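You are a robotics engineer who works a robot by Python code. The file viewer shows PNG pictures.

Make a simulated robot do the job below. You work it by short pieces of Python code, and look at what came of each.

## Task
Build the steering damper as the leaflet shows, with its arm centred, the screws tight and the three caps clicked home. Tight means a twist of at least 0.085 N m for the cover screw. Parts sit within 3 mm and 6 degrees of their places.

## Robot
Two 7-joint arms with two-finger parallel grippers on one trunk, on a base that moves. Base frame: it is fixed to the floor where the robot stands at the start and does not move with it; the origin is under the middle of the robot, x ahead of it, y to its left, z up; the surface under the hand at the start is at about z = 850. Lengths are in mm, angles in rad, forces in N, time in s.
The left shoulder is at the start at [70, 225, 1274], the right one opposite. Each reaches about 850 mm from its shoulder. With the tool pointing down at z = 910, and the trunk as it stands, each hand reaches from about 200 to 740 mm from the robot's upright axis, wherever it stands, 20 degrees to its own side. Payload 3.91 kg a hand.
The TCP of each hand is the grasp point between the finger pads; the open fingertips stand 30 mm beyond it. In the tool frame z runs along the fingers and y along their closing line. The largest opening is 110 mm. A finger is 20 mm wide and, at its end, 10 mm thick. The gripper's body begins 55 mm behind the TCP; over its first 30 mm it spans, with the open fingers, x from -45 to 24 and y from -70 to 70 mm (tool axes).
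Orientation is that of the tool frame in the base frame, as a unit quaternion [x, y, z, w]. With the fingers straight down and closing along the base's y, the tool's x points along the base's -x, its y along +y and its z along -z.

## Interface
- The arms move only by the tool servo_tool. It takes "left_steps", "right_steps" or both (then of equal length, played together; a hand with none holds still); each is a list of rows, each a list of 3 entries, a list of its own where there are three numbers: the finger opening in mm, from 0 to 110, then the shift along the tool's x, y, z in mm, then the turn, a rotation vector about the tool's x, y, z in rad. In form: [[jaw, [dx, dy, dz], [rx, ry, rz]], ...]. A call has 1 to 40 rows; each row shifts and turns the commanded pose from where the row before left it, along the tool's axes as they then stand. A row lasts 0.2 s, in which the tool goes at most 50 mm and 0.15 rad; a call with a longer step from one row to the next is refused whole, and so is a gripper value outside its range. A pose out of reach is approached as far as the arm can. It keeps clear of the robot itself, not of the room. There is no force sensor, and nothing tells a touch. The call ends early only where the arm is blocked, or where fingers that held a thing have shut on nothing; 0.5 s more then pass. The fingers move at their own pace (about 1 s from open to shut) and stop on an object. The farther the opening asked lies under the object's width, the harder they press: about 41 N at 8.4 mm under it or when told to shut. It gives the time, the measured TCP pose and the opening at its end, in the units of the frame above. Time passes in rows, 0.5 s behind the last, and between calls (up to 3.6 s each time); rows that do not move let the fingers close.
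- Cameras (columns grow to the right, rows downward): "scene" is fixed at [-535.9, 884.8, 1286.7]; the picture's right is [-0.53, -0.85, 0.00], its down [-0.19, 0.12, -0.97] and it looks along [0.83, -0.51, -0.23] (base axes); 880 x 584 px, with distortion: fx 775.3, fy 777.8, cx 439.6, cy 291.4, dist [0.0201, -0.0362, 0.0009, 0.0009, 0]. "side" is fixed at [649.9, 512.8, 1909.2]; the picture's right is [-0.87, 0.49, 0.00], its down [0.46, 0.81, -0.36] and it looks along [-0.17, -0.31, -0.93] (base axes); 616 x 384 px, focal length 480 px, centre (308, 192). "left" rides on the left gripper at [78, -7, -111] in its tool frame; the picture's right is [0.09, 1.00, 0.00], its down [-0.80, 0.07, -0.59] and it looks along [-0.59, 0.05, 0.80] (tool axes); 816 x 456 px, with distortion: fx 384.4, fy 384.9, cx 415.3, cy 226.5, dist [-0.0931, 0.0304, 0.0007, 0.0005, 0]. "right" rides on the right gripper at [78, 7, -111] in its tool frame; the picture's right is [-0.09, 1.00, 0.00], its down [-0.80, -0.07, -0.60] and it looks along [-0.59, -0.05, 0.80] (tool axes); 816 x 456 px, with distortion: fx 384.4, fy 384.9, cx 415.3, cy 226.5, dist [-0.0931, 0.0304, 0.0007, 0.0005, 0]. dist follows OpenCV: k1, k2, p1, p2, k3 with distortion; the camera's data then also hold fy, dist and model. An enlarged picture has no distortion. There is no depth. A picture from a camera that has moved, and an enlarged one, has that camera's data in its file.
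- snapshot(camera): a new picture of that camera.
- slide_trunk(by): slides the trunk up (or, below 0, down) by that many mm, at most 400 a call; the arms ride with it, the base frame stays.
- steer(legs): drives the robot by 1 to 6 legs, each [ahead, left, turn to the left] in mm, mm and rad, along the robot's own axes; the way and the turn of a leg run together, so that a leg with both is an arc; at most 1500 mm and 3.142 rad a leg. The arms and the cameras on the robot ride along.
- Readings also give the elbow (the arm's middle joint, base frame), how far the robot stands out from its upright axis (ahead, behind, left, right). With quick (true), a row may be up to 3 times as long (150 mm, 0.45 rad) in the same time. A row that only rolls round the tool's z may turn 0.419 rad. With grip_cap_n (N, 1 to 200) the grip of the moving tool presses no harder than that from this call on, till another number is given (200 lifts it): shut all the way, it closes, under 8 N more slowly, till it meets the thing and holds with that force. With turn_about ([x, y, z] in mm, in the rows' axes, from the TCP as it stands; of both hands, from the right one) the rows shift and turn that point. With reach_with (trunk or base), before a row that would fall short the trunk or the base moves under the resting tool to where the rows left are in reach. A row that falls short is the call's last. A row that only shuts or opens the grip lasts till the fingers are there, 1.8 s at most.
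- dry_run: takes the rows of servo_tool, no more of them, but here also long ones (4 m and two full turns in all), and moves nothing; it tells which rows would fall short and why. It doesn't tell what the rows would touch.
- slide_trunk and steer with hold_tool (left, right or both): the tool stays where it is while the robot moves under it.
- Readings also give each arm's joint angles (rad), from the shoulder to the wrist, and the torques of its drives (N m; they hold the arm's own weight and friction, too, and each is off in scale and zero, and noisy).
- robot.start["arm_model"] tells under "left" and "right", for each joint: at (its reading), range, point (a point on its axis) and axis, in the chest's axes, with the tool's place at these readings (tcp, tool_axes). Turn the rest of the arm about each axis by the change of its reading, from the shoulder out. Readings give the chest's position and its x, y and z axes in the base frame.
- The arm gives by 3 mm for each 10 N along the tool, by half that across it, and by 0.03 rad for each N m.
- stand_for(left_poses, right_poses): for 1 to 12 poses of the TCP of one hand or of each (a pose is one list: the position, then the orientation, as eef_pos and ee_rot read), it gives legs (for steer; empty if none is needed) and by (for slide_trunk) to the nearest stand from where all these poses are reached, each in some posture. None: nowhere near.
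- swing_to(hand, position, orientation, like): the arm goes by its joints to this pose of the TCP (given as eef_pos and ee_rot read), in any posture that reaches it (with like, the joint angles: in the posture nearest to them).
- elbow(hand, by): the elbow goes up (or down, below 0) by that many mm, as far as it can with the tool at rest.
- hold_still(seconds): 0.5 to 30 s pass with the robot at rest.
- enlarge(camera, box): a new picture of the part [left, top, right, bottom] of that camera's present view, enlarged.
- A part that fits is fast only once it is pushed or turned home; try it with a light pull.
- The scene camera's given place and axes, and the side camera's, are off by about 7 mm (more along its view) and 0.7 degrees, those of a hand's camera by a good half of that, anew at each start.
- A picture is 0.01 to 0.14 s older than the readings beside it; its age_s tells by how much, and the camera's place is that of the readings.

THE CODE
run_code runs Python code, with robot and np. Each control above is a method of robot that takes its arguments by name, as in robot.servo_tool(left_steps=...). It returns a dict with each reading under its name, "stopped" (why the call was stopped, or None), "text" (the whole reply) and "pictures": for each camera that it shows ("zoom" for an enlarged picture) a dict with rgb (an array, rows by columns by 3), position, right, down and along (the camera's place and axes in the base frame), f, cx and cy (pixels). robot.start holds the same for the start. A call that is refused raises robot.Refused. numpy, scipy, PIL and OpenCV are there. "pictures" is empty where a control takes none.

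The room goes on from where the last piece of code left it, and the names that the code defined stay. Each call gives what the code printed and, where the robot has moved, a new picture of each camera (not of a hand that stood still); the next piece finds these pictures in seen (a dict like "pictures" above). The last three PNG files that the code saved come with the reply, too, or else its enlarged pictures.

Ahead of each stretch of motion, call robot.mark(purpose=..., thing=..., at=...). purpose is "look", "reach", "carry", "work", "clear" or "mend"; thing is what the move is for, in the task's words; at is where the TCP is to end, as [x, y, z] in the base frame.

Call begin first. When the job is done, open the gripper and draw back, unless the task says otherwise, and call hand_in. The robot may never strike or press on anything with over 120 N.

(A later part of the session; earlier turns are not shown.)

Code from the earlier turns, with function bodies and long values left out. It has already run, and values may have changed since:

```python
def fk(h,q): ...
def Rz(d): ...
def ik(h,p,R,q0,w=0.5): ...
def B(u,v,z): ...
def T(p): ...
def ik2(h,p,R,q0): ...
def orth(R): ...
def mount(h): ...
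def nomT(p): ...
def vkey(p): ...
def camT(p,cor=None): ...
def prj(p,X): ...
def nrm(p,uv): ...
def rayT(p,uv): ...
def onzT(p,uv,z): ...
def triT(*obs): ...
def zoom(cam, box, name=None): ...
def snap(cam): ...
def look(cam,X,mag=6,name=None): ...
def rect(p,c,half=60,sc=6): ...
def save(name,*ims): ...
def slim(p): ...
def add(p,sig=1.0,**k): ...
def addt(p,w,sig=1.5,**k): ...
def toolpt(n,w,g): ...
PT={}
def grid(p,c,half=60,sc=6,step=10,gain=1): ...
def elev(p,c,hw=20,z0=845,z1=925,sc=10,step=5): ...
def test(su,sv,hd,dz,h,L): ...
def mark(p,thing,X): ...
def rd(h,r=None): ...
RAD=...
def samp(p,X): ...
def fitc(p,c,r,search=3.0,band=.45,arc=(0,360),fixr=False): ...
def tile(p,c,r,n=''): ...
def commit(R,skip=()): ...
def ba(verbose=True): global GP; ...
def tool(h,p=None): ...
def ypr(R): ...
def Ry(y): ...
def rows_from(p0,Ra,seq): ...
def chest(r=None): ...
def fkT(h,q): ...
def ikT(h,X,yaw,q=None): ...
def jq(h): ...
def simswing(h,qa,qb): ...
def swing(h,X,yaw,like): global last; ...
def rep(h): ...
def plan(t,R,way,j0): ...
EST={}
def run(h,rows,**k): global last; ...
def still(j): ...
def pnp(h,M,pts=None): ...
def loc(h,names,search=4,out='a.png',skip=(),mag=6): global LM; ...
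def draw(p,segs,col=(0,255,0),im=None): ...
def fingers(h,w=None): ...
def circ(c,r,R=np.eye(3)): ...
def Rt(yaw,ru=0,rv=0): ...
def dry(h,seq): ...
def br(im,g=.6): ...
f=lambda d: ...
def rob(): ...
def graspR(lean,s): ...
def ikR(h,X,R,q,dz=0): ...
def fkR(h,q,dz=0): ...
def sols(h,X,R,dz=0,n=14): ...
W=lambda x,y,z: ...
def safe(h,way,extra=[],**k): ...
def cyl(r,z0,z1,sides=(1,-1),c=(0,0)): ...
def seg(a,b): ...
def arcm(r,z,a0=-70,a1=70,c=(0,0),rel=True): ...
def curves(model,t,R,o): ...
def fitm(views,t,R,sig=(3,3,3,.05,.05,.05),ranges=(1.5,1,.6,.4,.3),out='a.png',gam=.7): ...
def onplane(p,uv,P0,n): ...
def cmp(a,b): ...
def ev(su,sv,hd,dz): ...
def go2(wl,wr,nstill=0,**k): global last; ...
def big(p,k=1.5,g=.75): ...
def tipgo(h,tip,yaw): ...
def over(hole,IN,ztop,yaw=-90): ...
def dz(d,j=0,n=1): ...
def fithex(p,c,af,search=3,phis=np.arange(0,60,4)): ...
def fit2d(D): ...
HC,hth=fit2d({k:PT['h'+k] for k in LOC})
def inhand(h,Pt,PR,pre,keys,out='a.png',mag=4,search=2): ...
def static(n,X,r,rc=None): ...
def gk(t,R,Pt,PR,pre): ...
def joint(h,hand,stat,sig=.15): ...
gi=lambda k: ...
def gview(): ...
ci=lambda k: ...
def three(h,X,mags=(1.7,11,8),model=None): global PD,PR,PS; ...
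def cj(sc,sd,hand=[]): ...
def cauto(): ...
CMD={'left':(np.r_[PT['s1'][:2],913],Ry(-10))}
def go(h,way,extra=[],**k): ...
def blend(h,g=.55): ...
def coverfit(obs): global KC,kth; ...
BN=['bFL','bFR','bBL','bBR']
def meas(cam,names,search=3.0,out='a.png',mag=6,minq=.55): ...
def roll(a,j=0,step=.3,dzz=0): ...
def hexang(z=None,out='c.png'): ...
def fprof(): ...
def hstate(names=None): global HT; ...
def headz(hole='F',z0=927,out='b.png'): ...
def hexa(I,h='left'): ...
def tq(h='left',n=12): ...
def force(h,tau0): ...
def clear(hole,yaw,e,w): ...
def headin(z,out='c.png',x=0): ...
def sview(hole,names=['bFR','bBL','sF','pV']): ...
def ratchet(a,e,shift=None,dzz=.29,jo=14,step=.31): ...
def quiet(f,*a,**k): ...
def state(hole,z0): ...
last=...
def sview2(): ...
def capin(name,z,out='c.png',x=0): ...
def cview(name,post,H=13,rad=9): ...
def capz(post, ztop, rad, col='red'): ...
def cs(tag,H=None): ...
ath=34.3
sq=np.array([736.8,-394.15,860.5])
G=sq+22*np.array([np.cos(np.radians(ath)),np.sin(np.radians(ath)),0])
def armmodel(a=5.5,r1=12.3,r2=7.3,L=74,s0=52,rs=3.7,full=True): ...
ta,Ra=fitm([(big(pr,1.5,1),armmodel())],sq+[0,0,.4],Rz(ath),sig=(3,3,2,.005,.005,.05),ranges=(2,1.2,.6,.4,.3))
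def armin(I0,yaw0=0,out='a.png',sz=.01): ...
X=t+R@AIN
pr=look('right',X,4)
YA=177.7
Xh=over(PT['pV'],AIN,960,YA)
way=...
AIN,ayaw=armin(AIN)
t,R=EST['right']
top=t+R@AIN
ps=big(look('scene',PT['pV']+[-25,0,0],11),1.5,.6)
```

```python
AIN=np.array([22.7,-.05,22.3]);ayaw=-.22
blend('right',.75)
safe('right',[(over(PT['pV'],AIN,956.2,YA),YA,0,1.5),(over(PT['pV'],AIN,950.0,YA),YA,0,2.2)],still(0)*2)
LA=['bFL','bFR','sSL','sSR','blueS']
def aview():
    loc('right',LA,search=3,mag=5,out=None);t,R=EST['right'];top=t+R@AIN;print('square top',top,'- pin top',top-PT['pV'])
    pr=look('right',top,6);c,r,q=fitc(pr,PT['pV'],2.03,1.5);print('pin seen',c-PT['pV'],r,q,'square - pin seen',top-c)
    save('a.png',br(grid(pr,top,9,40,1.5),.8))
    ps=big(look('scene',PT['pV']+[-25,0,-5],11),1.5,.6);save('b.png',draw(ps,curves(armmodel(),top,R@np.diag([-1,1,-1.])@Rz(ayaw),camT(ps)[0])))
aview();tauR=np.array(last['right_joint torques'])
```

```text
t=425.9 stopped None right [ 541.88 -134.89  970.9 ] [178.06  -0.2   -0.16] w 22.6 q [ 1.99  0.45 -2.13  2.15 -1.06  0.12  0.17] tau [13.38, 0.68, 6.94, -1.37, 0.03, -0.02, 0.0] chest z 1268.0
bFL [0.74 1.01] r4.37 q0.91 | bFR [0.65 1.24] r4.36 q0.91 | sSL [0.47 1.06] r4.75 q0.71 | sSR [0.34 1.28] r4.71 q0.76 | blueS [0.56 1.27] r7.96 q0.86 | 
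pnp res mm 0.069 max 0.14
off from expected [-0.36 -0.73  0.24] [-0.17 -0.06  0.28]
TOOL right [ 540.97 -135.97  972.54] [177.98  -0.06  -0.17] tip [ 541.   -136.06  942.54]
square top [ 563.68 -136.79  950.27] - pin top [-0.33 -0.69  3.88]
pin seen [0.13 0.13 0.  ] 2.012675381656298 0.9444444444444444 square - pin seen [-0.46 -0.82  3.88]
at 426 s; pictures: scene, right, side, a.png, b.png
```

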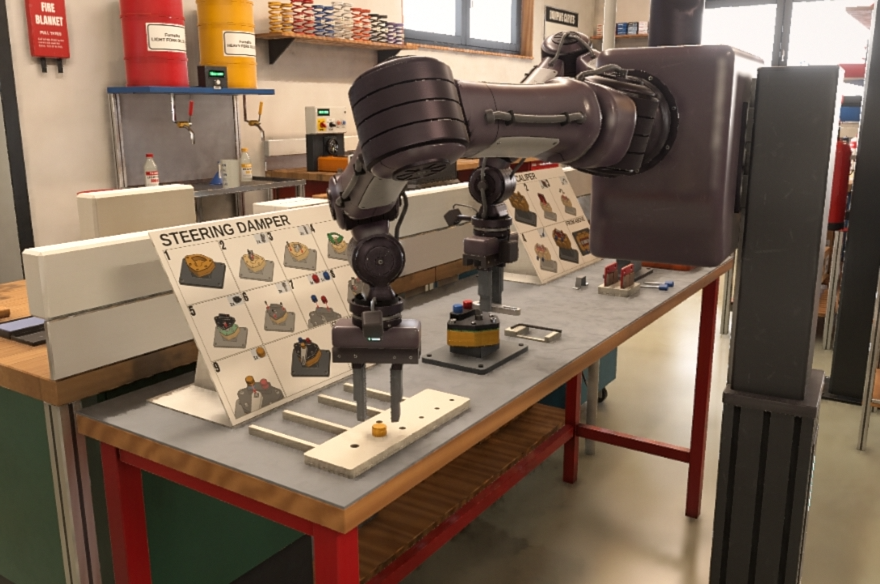

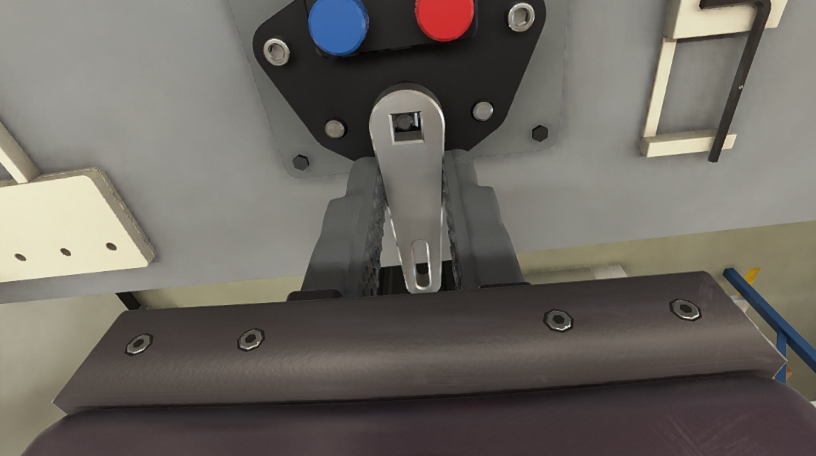

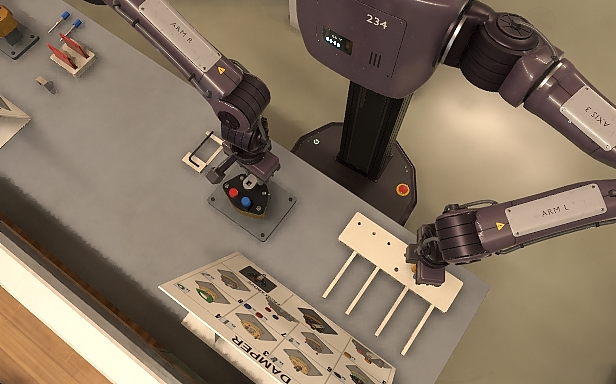

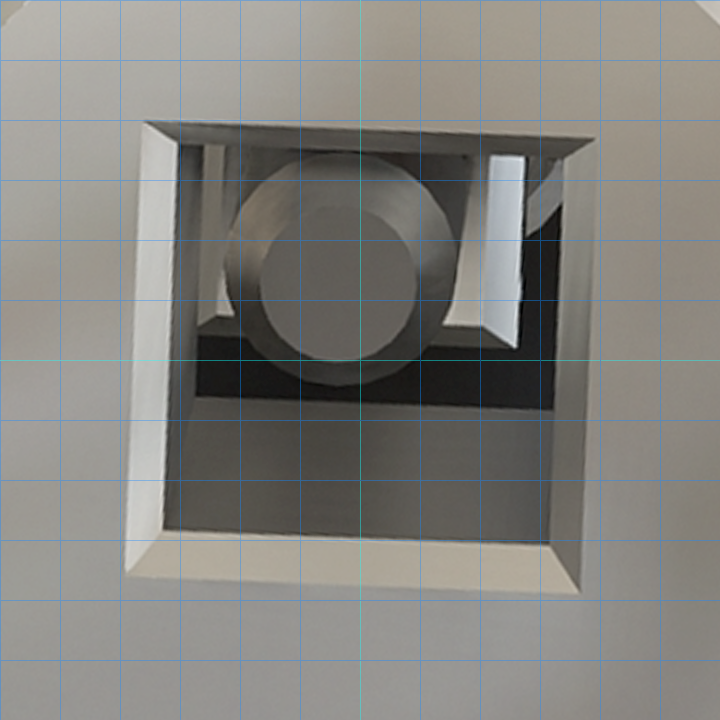

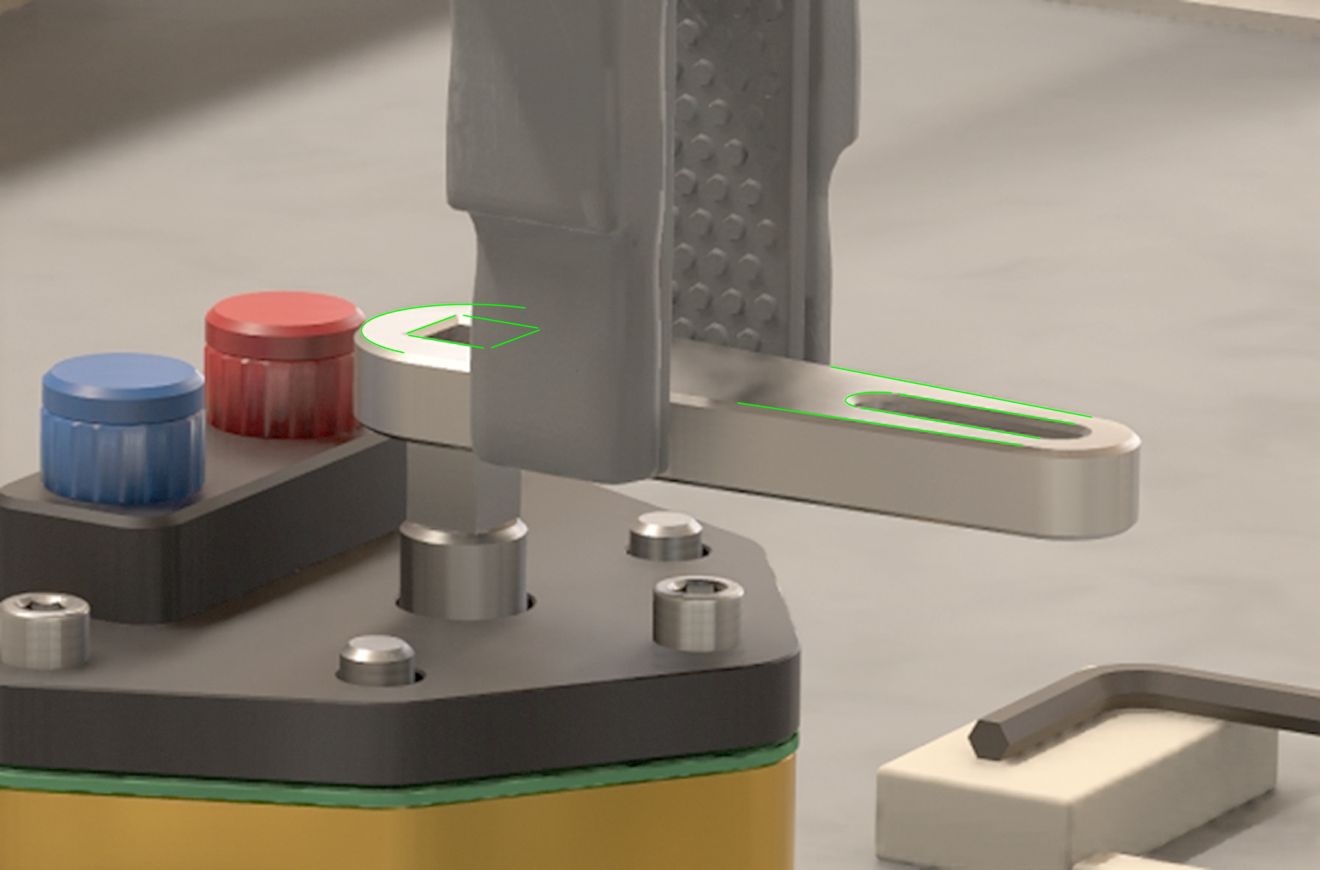

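```python
PV=PT['pV']+[.12,.12,0]
blend('right',.85)
safe('right',[(over(PV,AIN,948.9,YA),YA,0,.7),(over(PV,AIN,945.0,YA),YA,0,1.3)],still(0)*2)
force('right',tauR);aview()
```

```text
t=427.6 stopped None right [ 541.5  -134.05  966.7 ] [177.59  -0.17   0.2 ] w 22.6 q [ 1.98  0.45 -2.14  2.14 -1.06  0.11  0.17] tau [13.68, 0.65, 7.12, -1.18, 0.01, -0.09, 0.06] chest z 1268.0
force on world [-0.39 -0.18  1.25] Fz only 0.8 Jz [ 0.29  0.05  0.24 -0.05  0.   -0.    0.  ] dtau [ 0.3  -0.03  0.18  0.19 -0.02 -0.07  0.06]
bFL [0.22 1.12] r4.38 q0.93 | bFR [0.27 1.14] r4.37 q0.93 | sSL [-0.03  1.25] r4.80 q0.56 | sSR [-0.2   1.11] r4.71 q0.84 | blueS [-0.06  1.34] r8.00 q1.00 | 
pnp res mm 0.066 max 0.17
off from expected [0.27 0.07 0.16] [ 0.25 -0.11 -0.05]
TOOL right [ 541.71 -135.05  967.46] [177.65  -0.11   0.25] tip [ 541.77 -134.92  937.46]
square top [ 564.44 -135.83  945.2 ] - pin top [ 0.43  0.27 -1.19]
pin seen [0.54 0.04 0.  ] 2.0082942498463607 0.9444444444444444 square - pin seen [-0.11  0.23 -1.19]
at 428 s; pictures: scene, right, side, a.png, b.png
```

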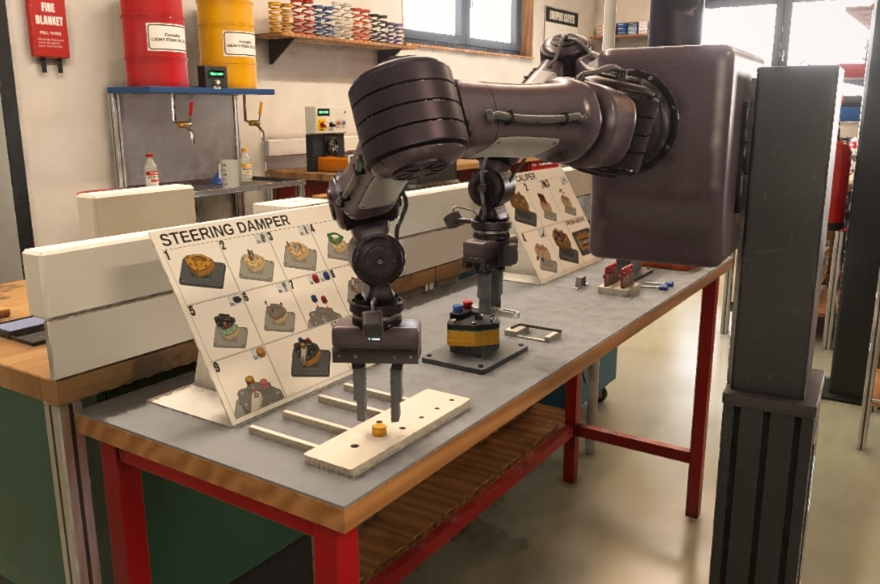

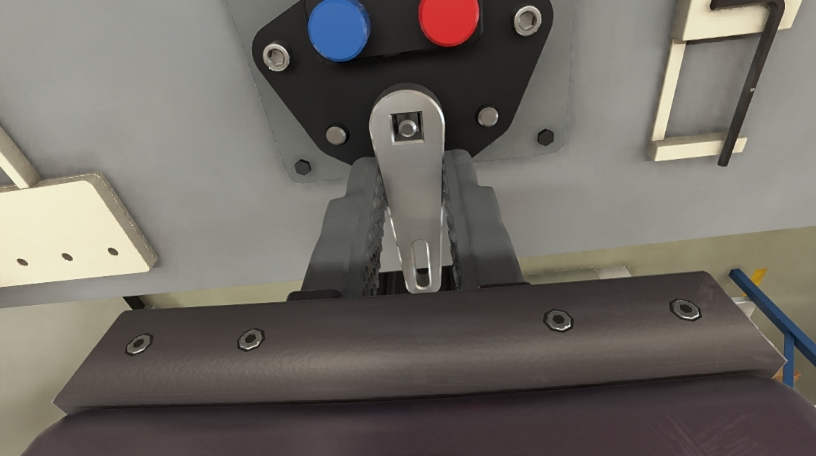

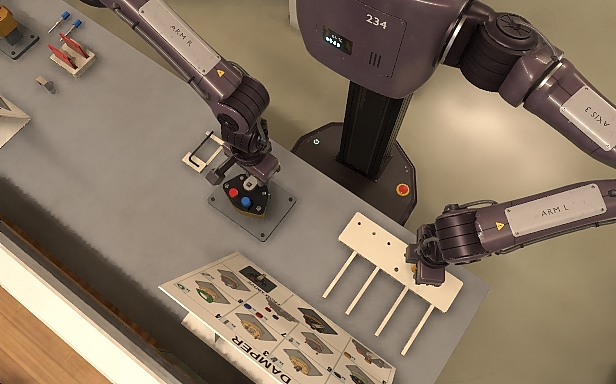

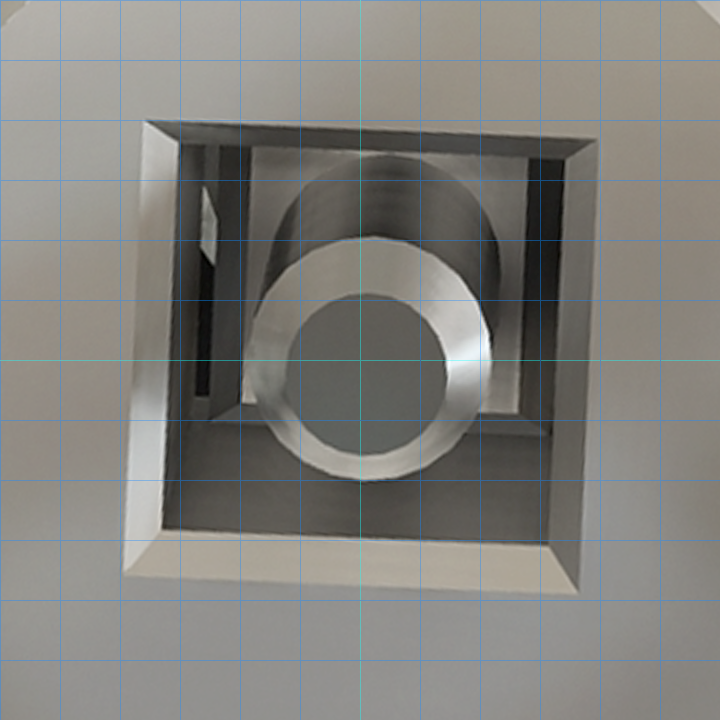

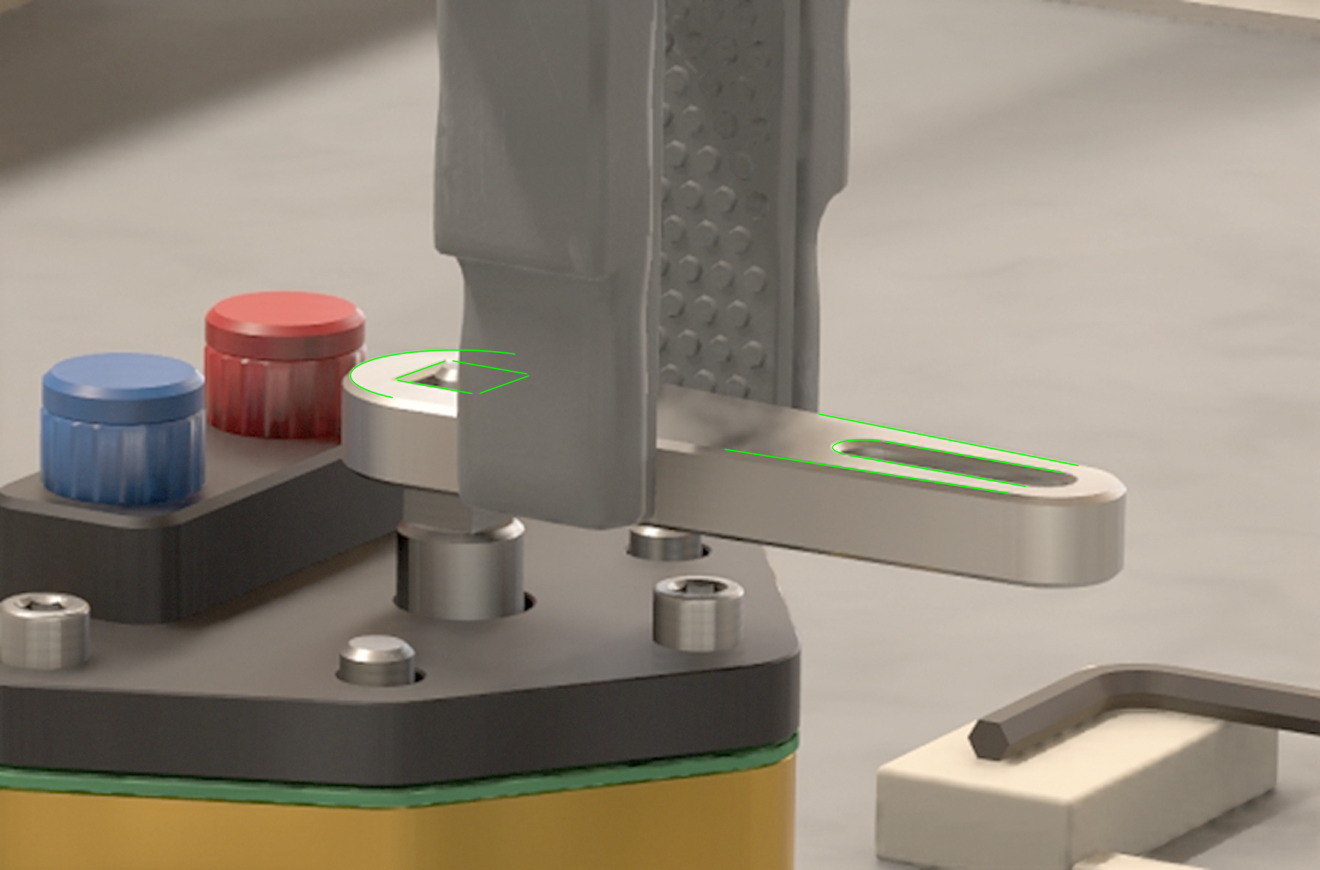

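```python
blend('right',.4)
PV=np.array([564.35,-136.15,946.39]);YA=180.3
mark('work','arm',over(PV,AIN,938.4,YA))
safe('right',[(over(PV,AIN,937.9,YA),YA,0,1.5)],still(0)*2)
force('right',tauR);aview()
```

```text
t=429.1 stopped None right [ 542.2  -136.58  959.3 ] [-179.94   -0.41    0.26] w 22.6 q [ 1.97  0.44 -2.15  2.14 -1.04  0.09  0.12] tau [12.13, -0.25, 5.82, -0.93, 0.11, -0.02, 0.01] chest z 1268.1
force on world [-0.58  0.51 -4.56] Fz only -4.8 Jz [ 0.29  0.05  0.24 -0.04  0.   -0.    0.  ] dtau [-1.25 -0.93 -1.12  0.44  0.08  0.    0.01]
bFL [0.97 1.23] r4.37 q0.94 | bFR [1.18 1.61] r4.36 q0.93 | sSL [0.65 1.32] r4.74 q0.71 | sSR [0.64 1.61] r4.70 q0.78 | blueS [0.73 1.52] r7.96 q1.00 | 
pnp res mm 0.064 max 0.13
off from expected [ 0.22 -0.16  0.98] [ 0.19 -0.36 -0.22]
TOOL right [ 541.87 -136.48  961.18] [-179.92   -0.36    0.19] tip [ 542.06 -136.38  931.18]
square top [ 564.71 -136.32  939.03] - pin top [ 0.7  -0.22 -7.37]
pin seen [0.59 0.   0.  ] 2.012271524732056 0.8222222222222222 square - pin seen [ 0.12 -0.22 -7.37]
at 429 s; pictures: scene, right, side, a.png, b.png
```

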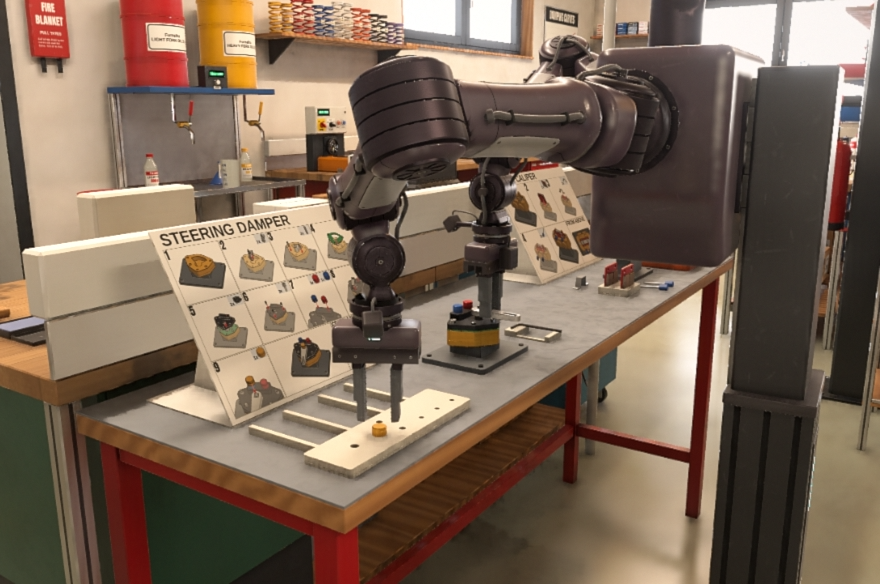

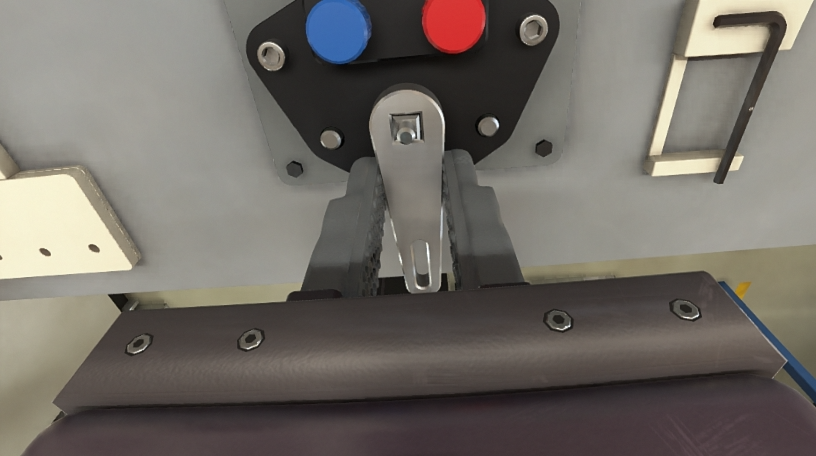

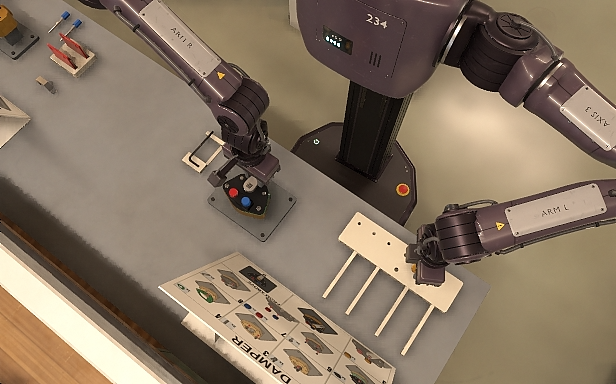

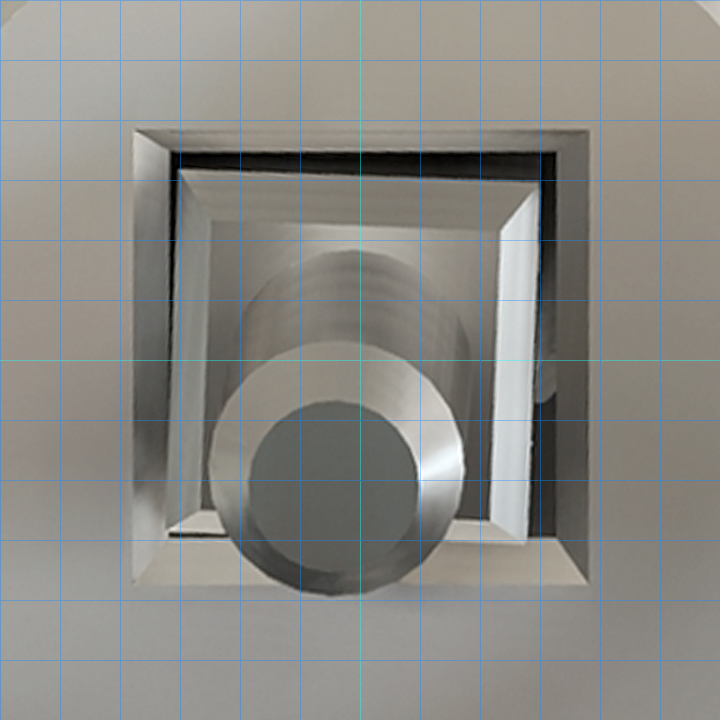

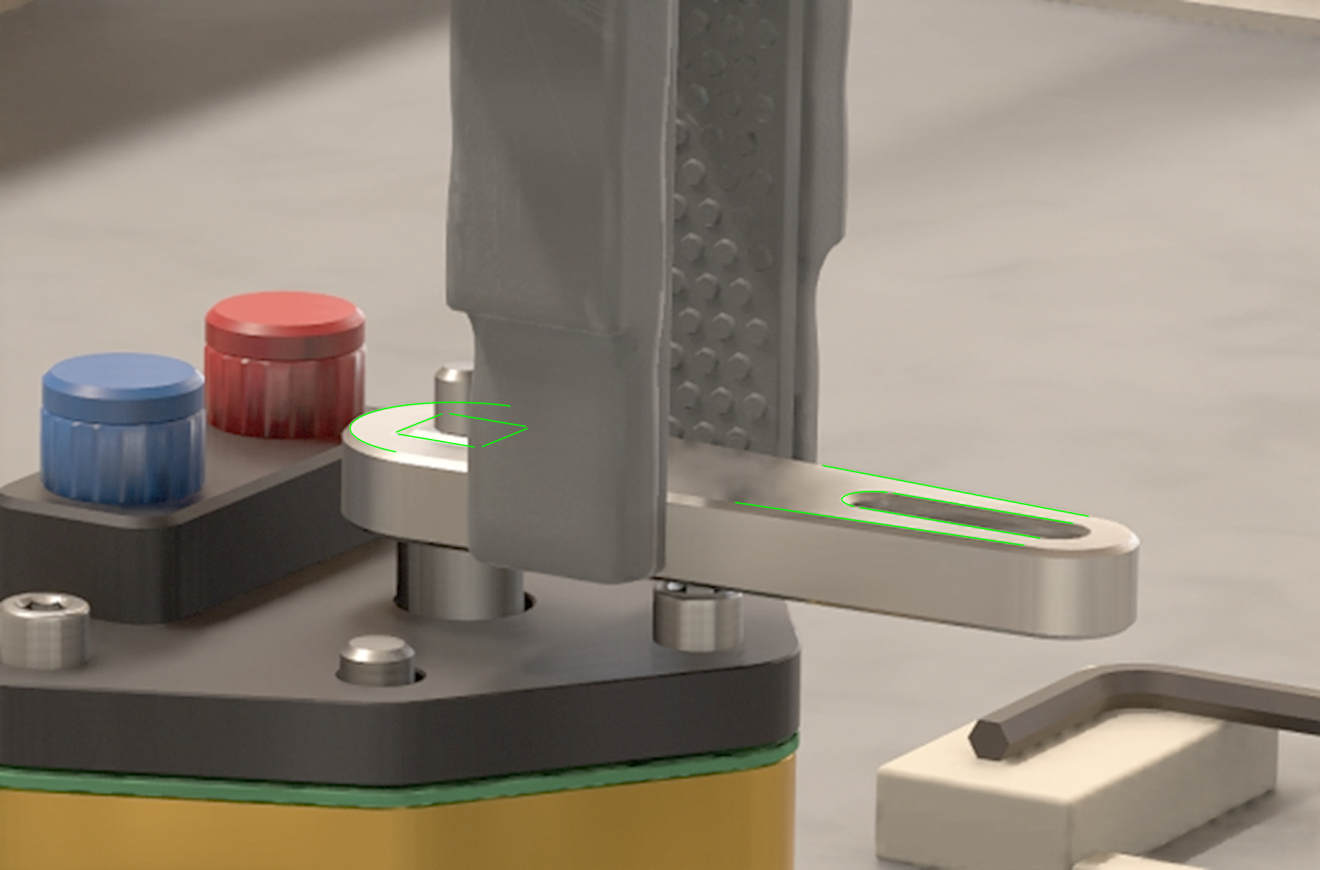

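```python
t,R=EST['right']
mark('clear','arm',(545,-350,1075))
run('right',still(36))
loc('left',['gold','tv','t2'],search=4,mag=5,out=None);blend('left',.7)
wr=[(t+[0,0,22],R,36,11),(t+[0,-30,62],179,36,25,15),((545,-350,1075),176,36,32)]
wl=[(np.r_[PT['gold'][:2],897.3],-60,28,2.2)]
go2(wl,wr,2);CMD['left']=EST['left'];CMD['right']=EST['right']
loc('left',['gold','tv','t2'],search=4,mag=5,out='a.png');t,R=EST['left'];print('gold in tool',R.T@(PT['gold']-t))
ps=big(look('scene',PT['pV']+[-25,0,-5],11),1.5,.6);save('b.png',draw(ps,curves(armmodel(),np.r_[HC[:2],938.4],Rz(180),camT(ps)[0])))
ps=look('scene',PT['gold'],20);save('c.png',draw(ps,fingers('left')))
```

```text
t=430.1 stopped None right [ 541.64 -136.1   958.1 ] [-179.94   -0.39    0.15] w 35.7 q [ 1.97  0.44 -2.15  2.14 -1.04  0.08  0.12] tau [12.93, 0.04, 6.76, -1.16, 0.03, 0.03, 0.01] chest z 1268.0
gold [ 0.02 -0.62] r8.93 q0.99 | tv [-0.96 -1.27] r5.73 q0.98 | t2 [-0.71 -1.47] r5.07 q0.60 | 
pnp res mm 0.389 max 1.01
off from expected [ 0.81  0.83 -2.27] [ 0.19 -0.1  -0.2 ]
TOOL left [485.1  258.02 914.73] [-60.2   -0.1    0.19] tip [485.15 258.12 884.73]
t=432.8 stopped None left [484.99 256.99 896.5 ] [-60.18  -0.01  -0.16] w 27.6 q [ 1.72  1.31 -2.15  2.16 -1.18 -0.21  1.25] tau [6.65, -0.77, 4.67, 2.18, 0.04, -0.05, -0.11] chest z 1267.0
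t=432.8 stopped None right [ 545.7  -349.44 1071.4 ] [176.08   0.17  -0.19] w 35.7 q [ 2.58  1.22 -2.42  2.29 -1.47  0.3  -0.48] tau [7.91, -7.53, 7.44, -2.28, 0.0, -0.12, 0.06] chest z 1267.0
gold [-0.29 -0.91] r8.96 q0.96 | tv [-1.3  -1.41] r5.75 q0.93 | t2 [-0.86 -1.82] r5.10 q0.63 | 
pnp res mm 0.369 max 0.95
off from expected [ 0.51 -0.69 -0.71] [ 0.26 -0.05 -0.15]
TOOL left [484.8  256.5  896.59] [-60.15  -0.05   0.26] tip [484.83 256.63 866.59]
gold in tool [ 0.78 -0.17 21.25]
at 433 s; pictures: scene, right, left, side, a.png, b.png, c.png
```

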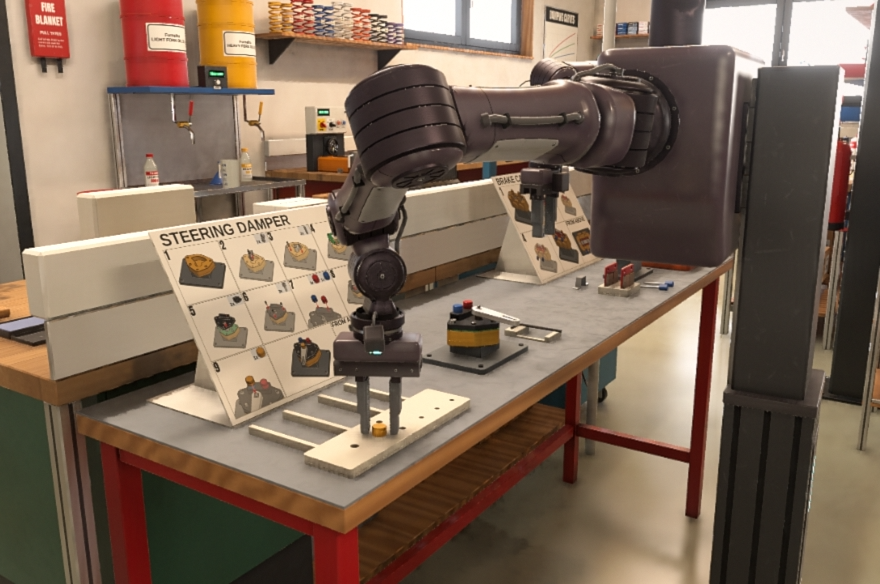

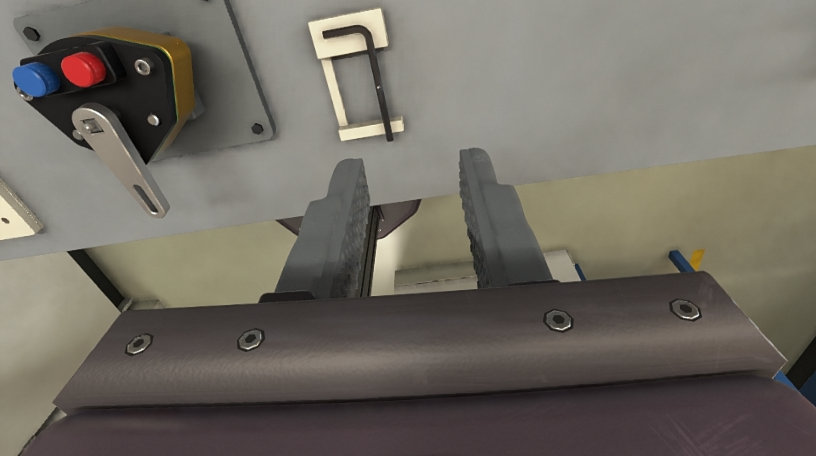

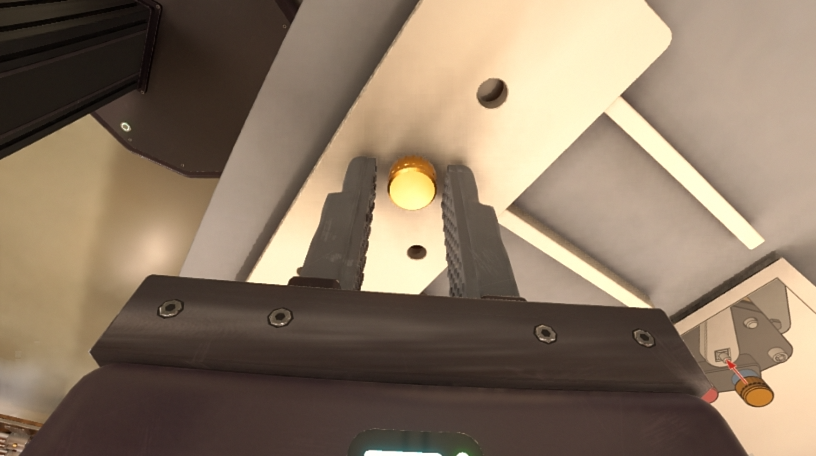

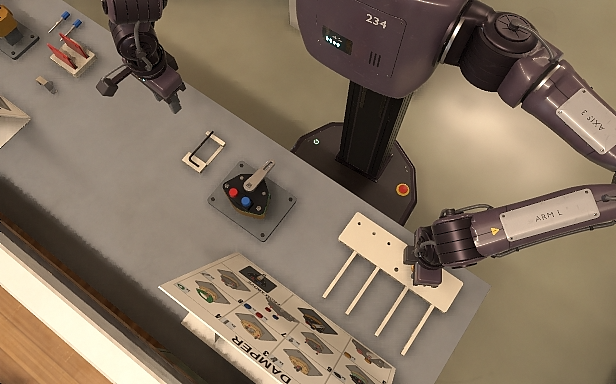

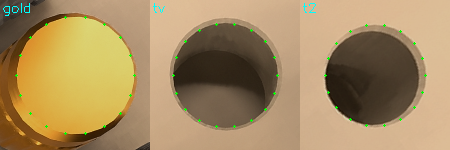

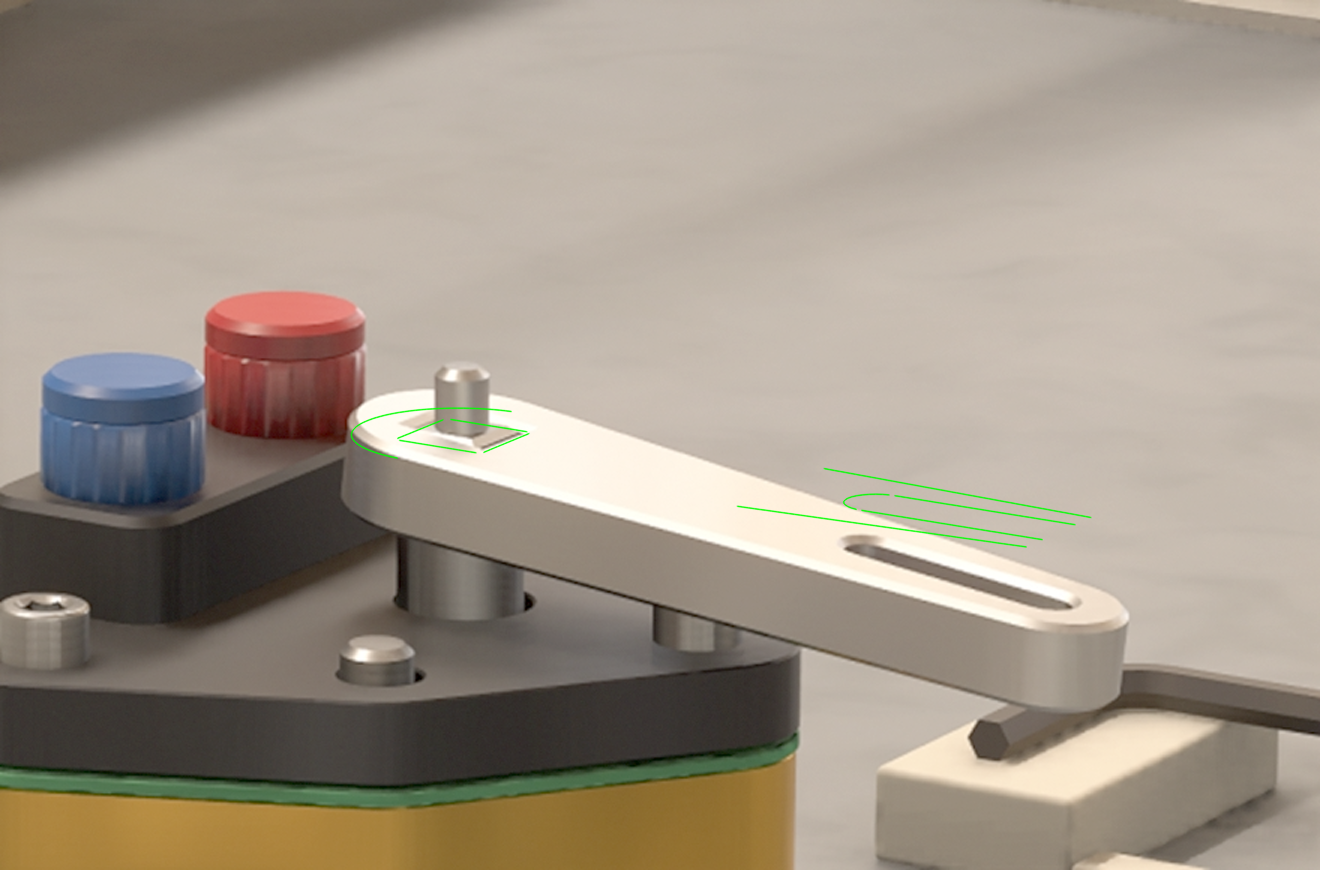

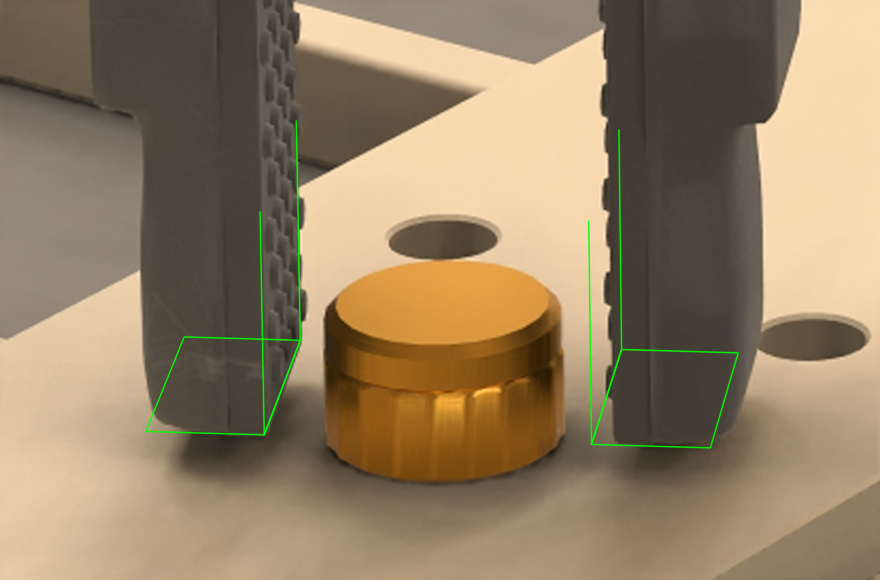

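```python
mark('reach','gold cap',np.r_[PT['gold'][:2],896.6])
run('left',still(0));assert 17.5<last['left_gripper_width']<20.5
CIN=capin('gold',21.25,None)
t,R=EST['left'];CMD['left']=EST['left']
PT['pV']=np.array([564.4,-136.1,946.39])
Xh=over(PT['pV'],CIN,PT['pV'][2]+12+5,-60)
mark('carry','gold cap',over(PT['pV'],CIN,950.4,-60))
way=[(t+[1,-5,16],-60,0,9,6),(t+[12,-60,44],-60,0,24,20),((545,-50,1000),-60,0,42,30),(Xh+[-1,7,14],-60,0,28,10),(Xh,-60,0,8)]
safe('left',way,still(0)*2)
LC=['bFL','bFR','bBL','bBR','sSL','blueS','redS']
loc('left',LC,search=4,mag=5,out='a.png')
CIN=capin('gold',21.25,None)
quiet(loc,'right',['bFR','bBL','sSR','redS'],search=4,mag=6,out=None)
cview('gold','pV',12,10)
```

```text
t=433.5 stopped None left [484.54 256.76 896.3 ] [-59.7   -0.02  -0.32] w 18.6 q [ 1.71  1.32 -2.15  2.16 -1.18 -0.21  1.25] tau [7.04, -1.62, 4.6, 2.32, 0.03, -0.05, -0.02] chest z 1267.7
cap in tool [ 0.77 -0.1  21.25] r 8.94 q 1.00
t=438.2 stopped None left [ 567.02 -134.87  988.6 ] [-59.7  -0.1  -0.4] w 18.6 q [ 1.85 -0.05 -1.89  1.65 -1.2   0.24  2.15] tau [11.62, 1.84, 5.44, -2.63, -0.04, 0.01, -0.06] chest z 1266.9
bFR [ 0.07 -1.21] r4.38 q0.96 | bBL [ 0.11 -1.09] r4.38 q0.98 | bBR [ 2.53 -2.45] r4.19 q0.44 | sSL [-0.05 -1.12] r4.43 q0.80 | blueS [-0.03 -1.13] r8.00 q0.74 | redS [-1.64 -0.95] r7.95 q0.26 | 
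pnp res mm 0.012 max 0.02
off from expected [1.79 2.15 4.02] [-0.46 -0.08  0.24]
TOOL left [ 566.66 -134.57  988.65] [-59.76  -0.08  -0.46] tip [ 566.7  -134.81  958.65]
cap in tool [ 0.75 -0.1  21.24] r 8.95 q 0.93
cap top [ 566.23 -134.14  967.4 ] bottom - post top [1.84 1.87 9.01]
at 438 s; pictures: scene, left, side, a.png, b.png, c.png
```

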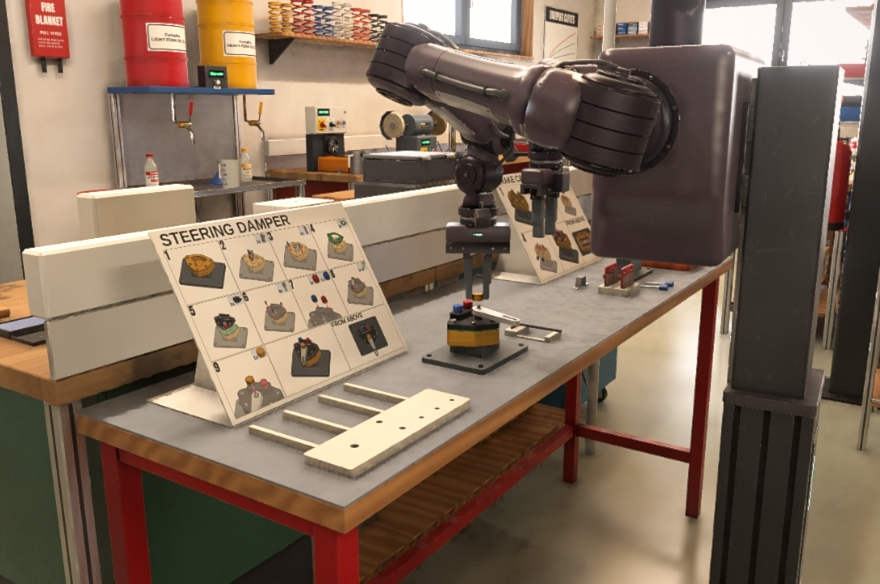

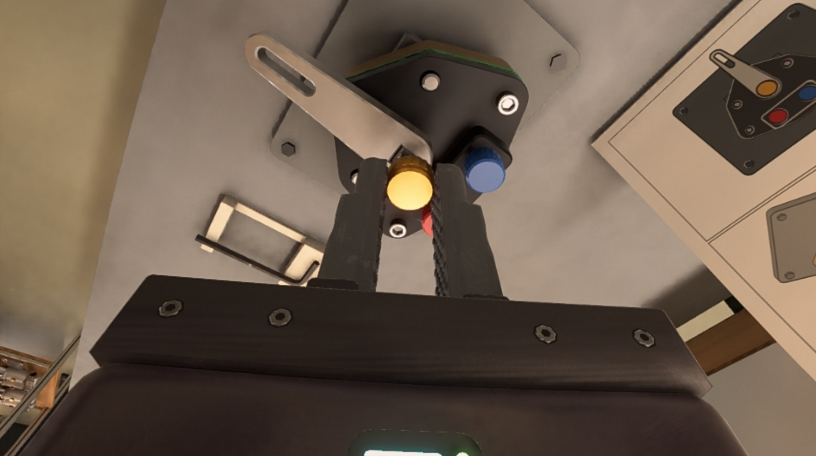

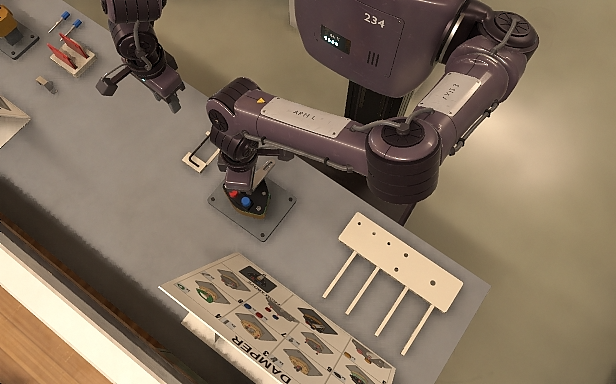

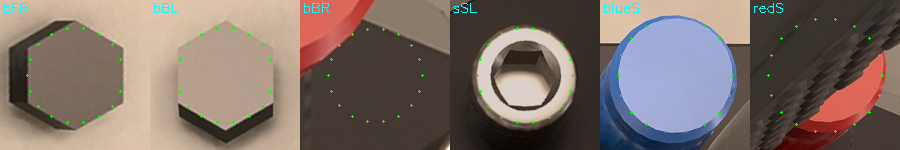

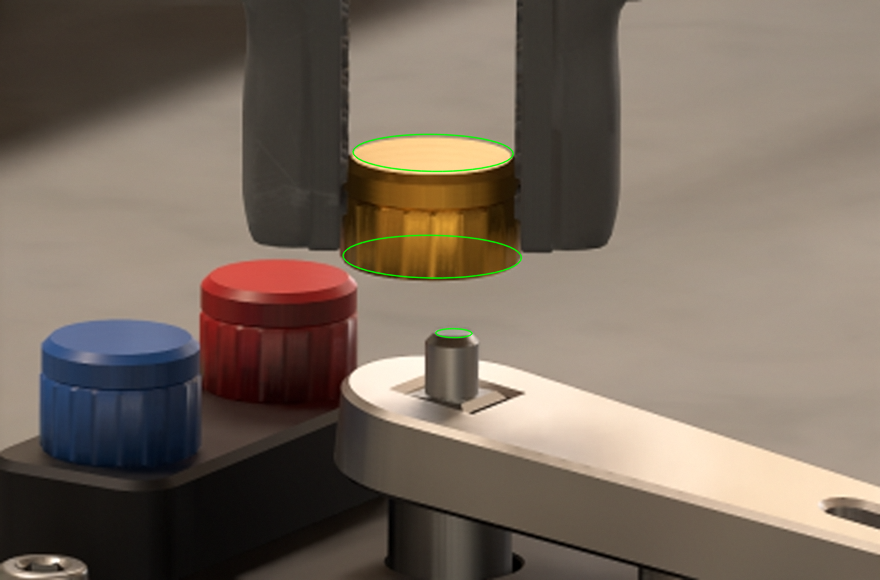

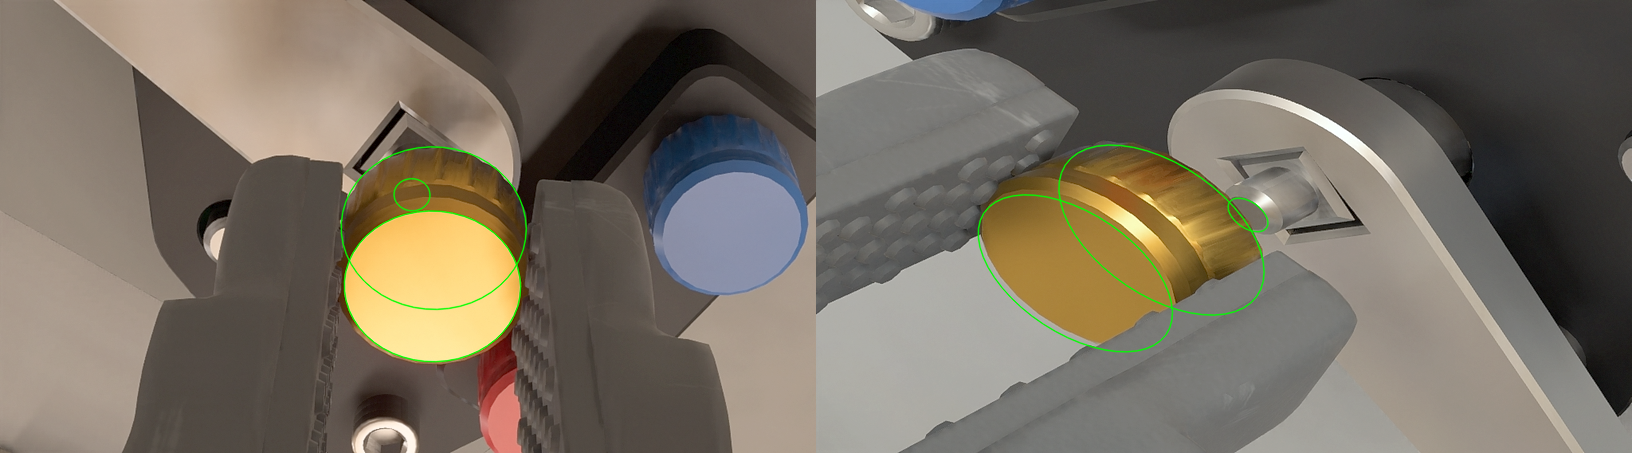

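```python
CIN=capin('gold',21.5,None);LC=['bFR','bBL','sSL','blueS','sSR']
HOME=over(PT['pV']+[.1,0,0],CIN,950.4,-60);print(HOME)
blend('left',.75)
safe('left',[(HOME+[0,0,9.5],-60,0,2.5)],still(0)*2)
tau0=np.array(last['left_joint torques'])
cs('hover');cview('gold','pV',12,10)
```

```text
cap in tool [ 0.61 -0.08 21.5 ] r 8.97 q 0.97
[ 564.88 -136.59  971.9 ]
t=439.3 stopped None left [ 565.76 -136.16  981.8 ] [-59.7   -0.09  -0.24] w 18.6 q [ 1.85 -0.07 -1.91  1.64 -1.18  0.25  2.17] tau [11.28, 1.83, 5.68, -2.65, 0.01, 0.04, -0.1] chest z 1267.4
hover TCP-home [-0.79 -0.06 10.35] F [0. 0. 0.] tau [11.28, 1.83, 5.68, -2.65, 0.01, 0.04, -0.1]
cap top [ 563.71 -136.27  960.74] bottom - post top [-0.69 -0.22  2.35]
at 439 s; pictures: scene, left, side, b.png, c.png
```

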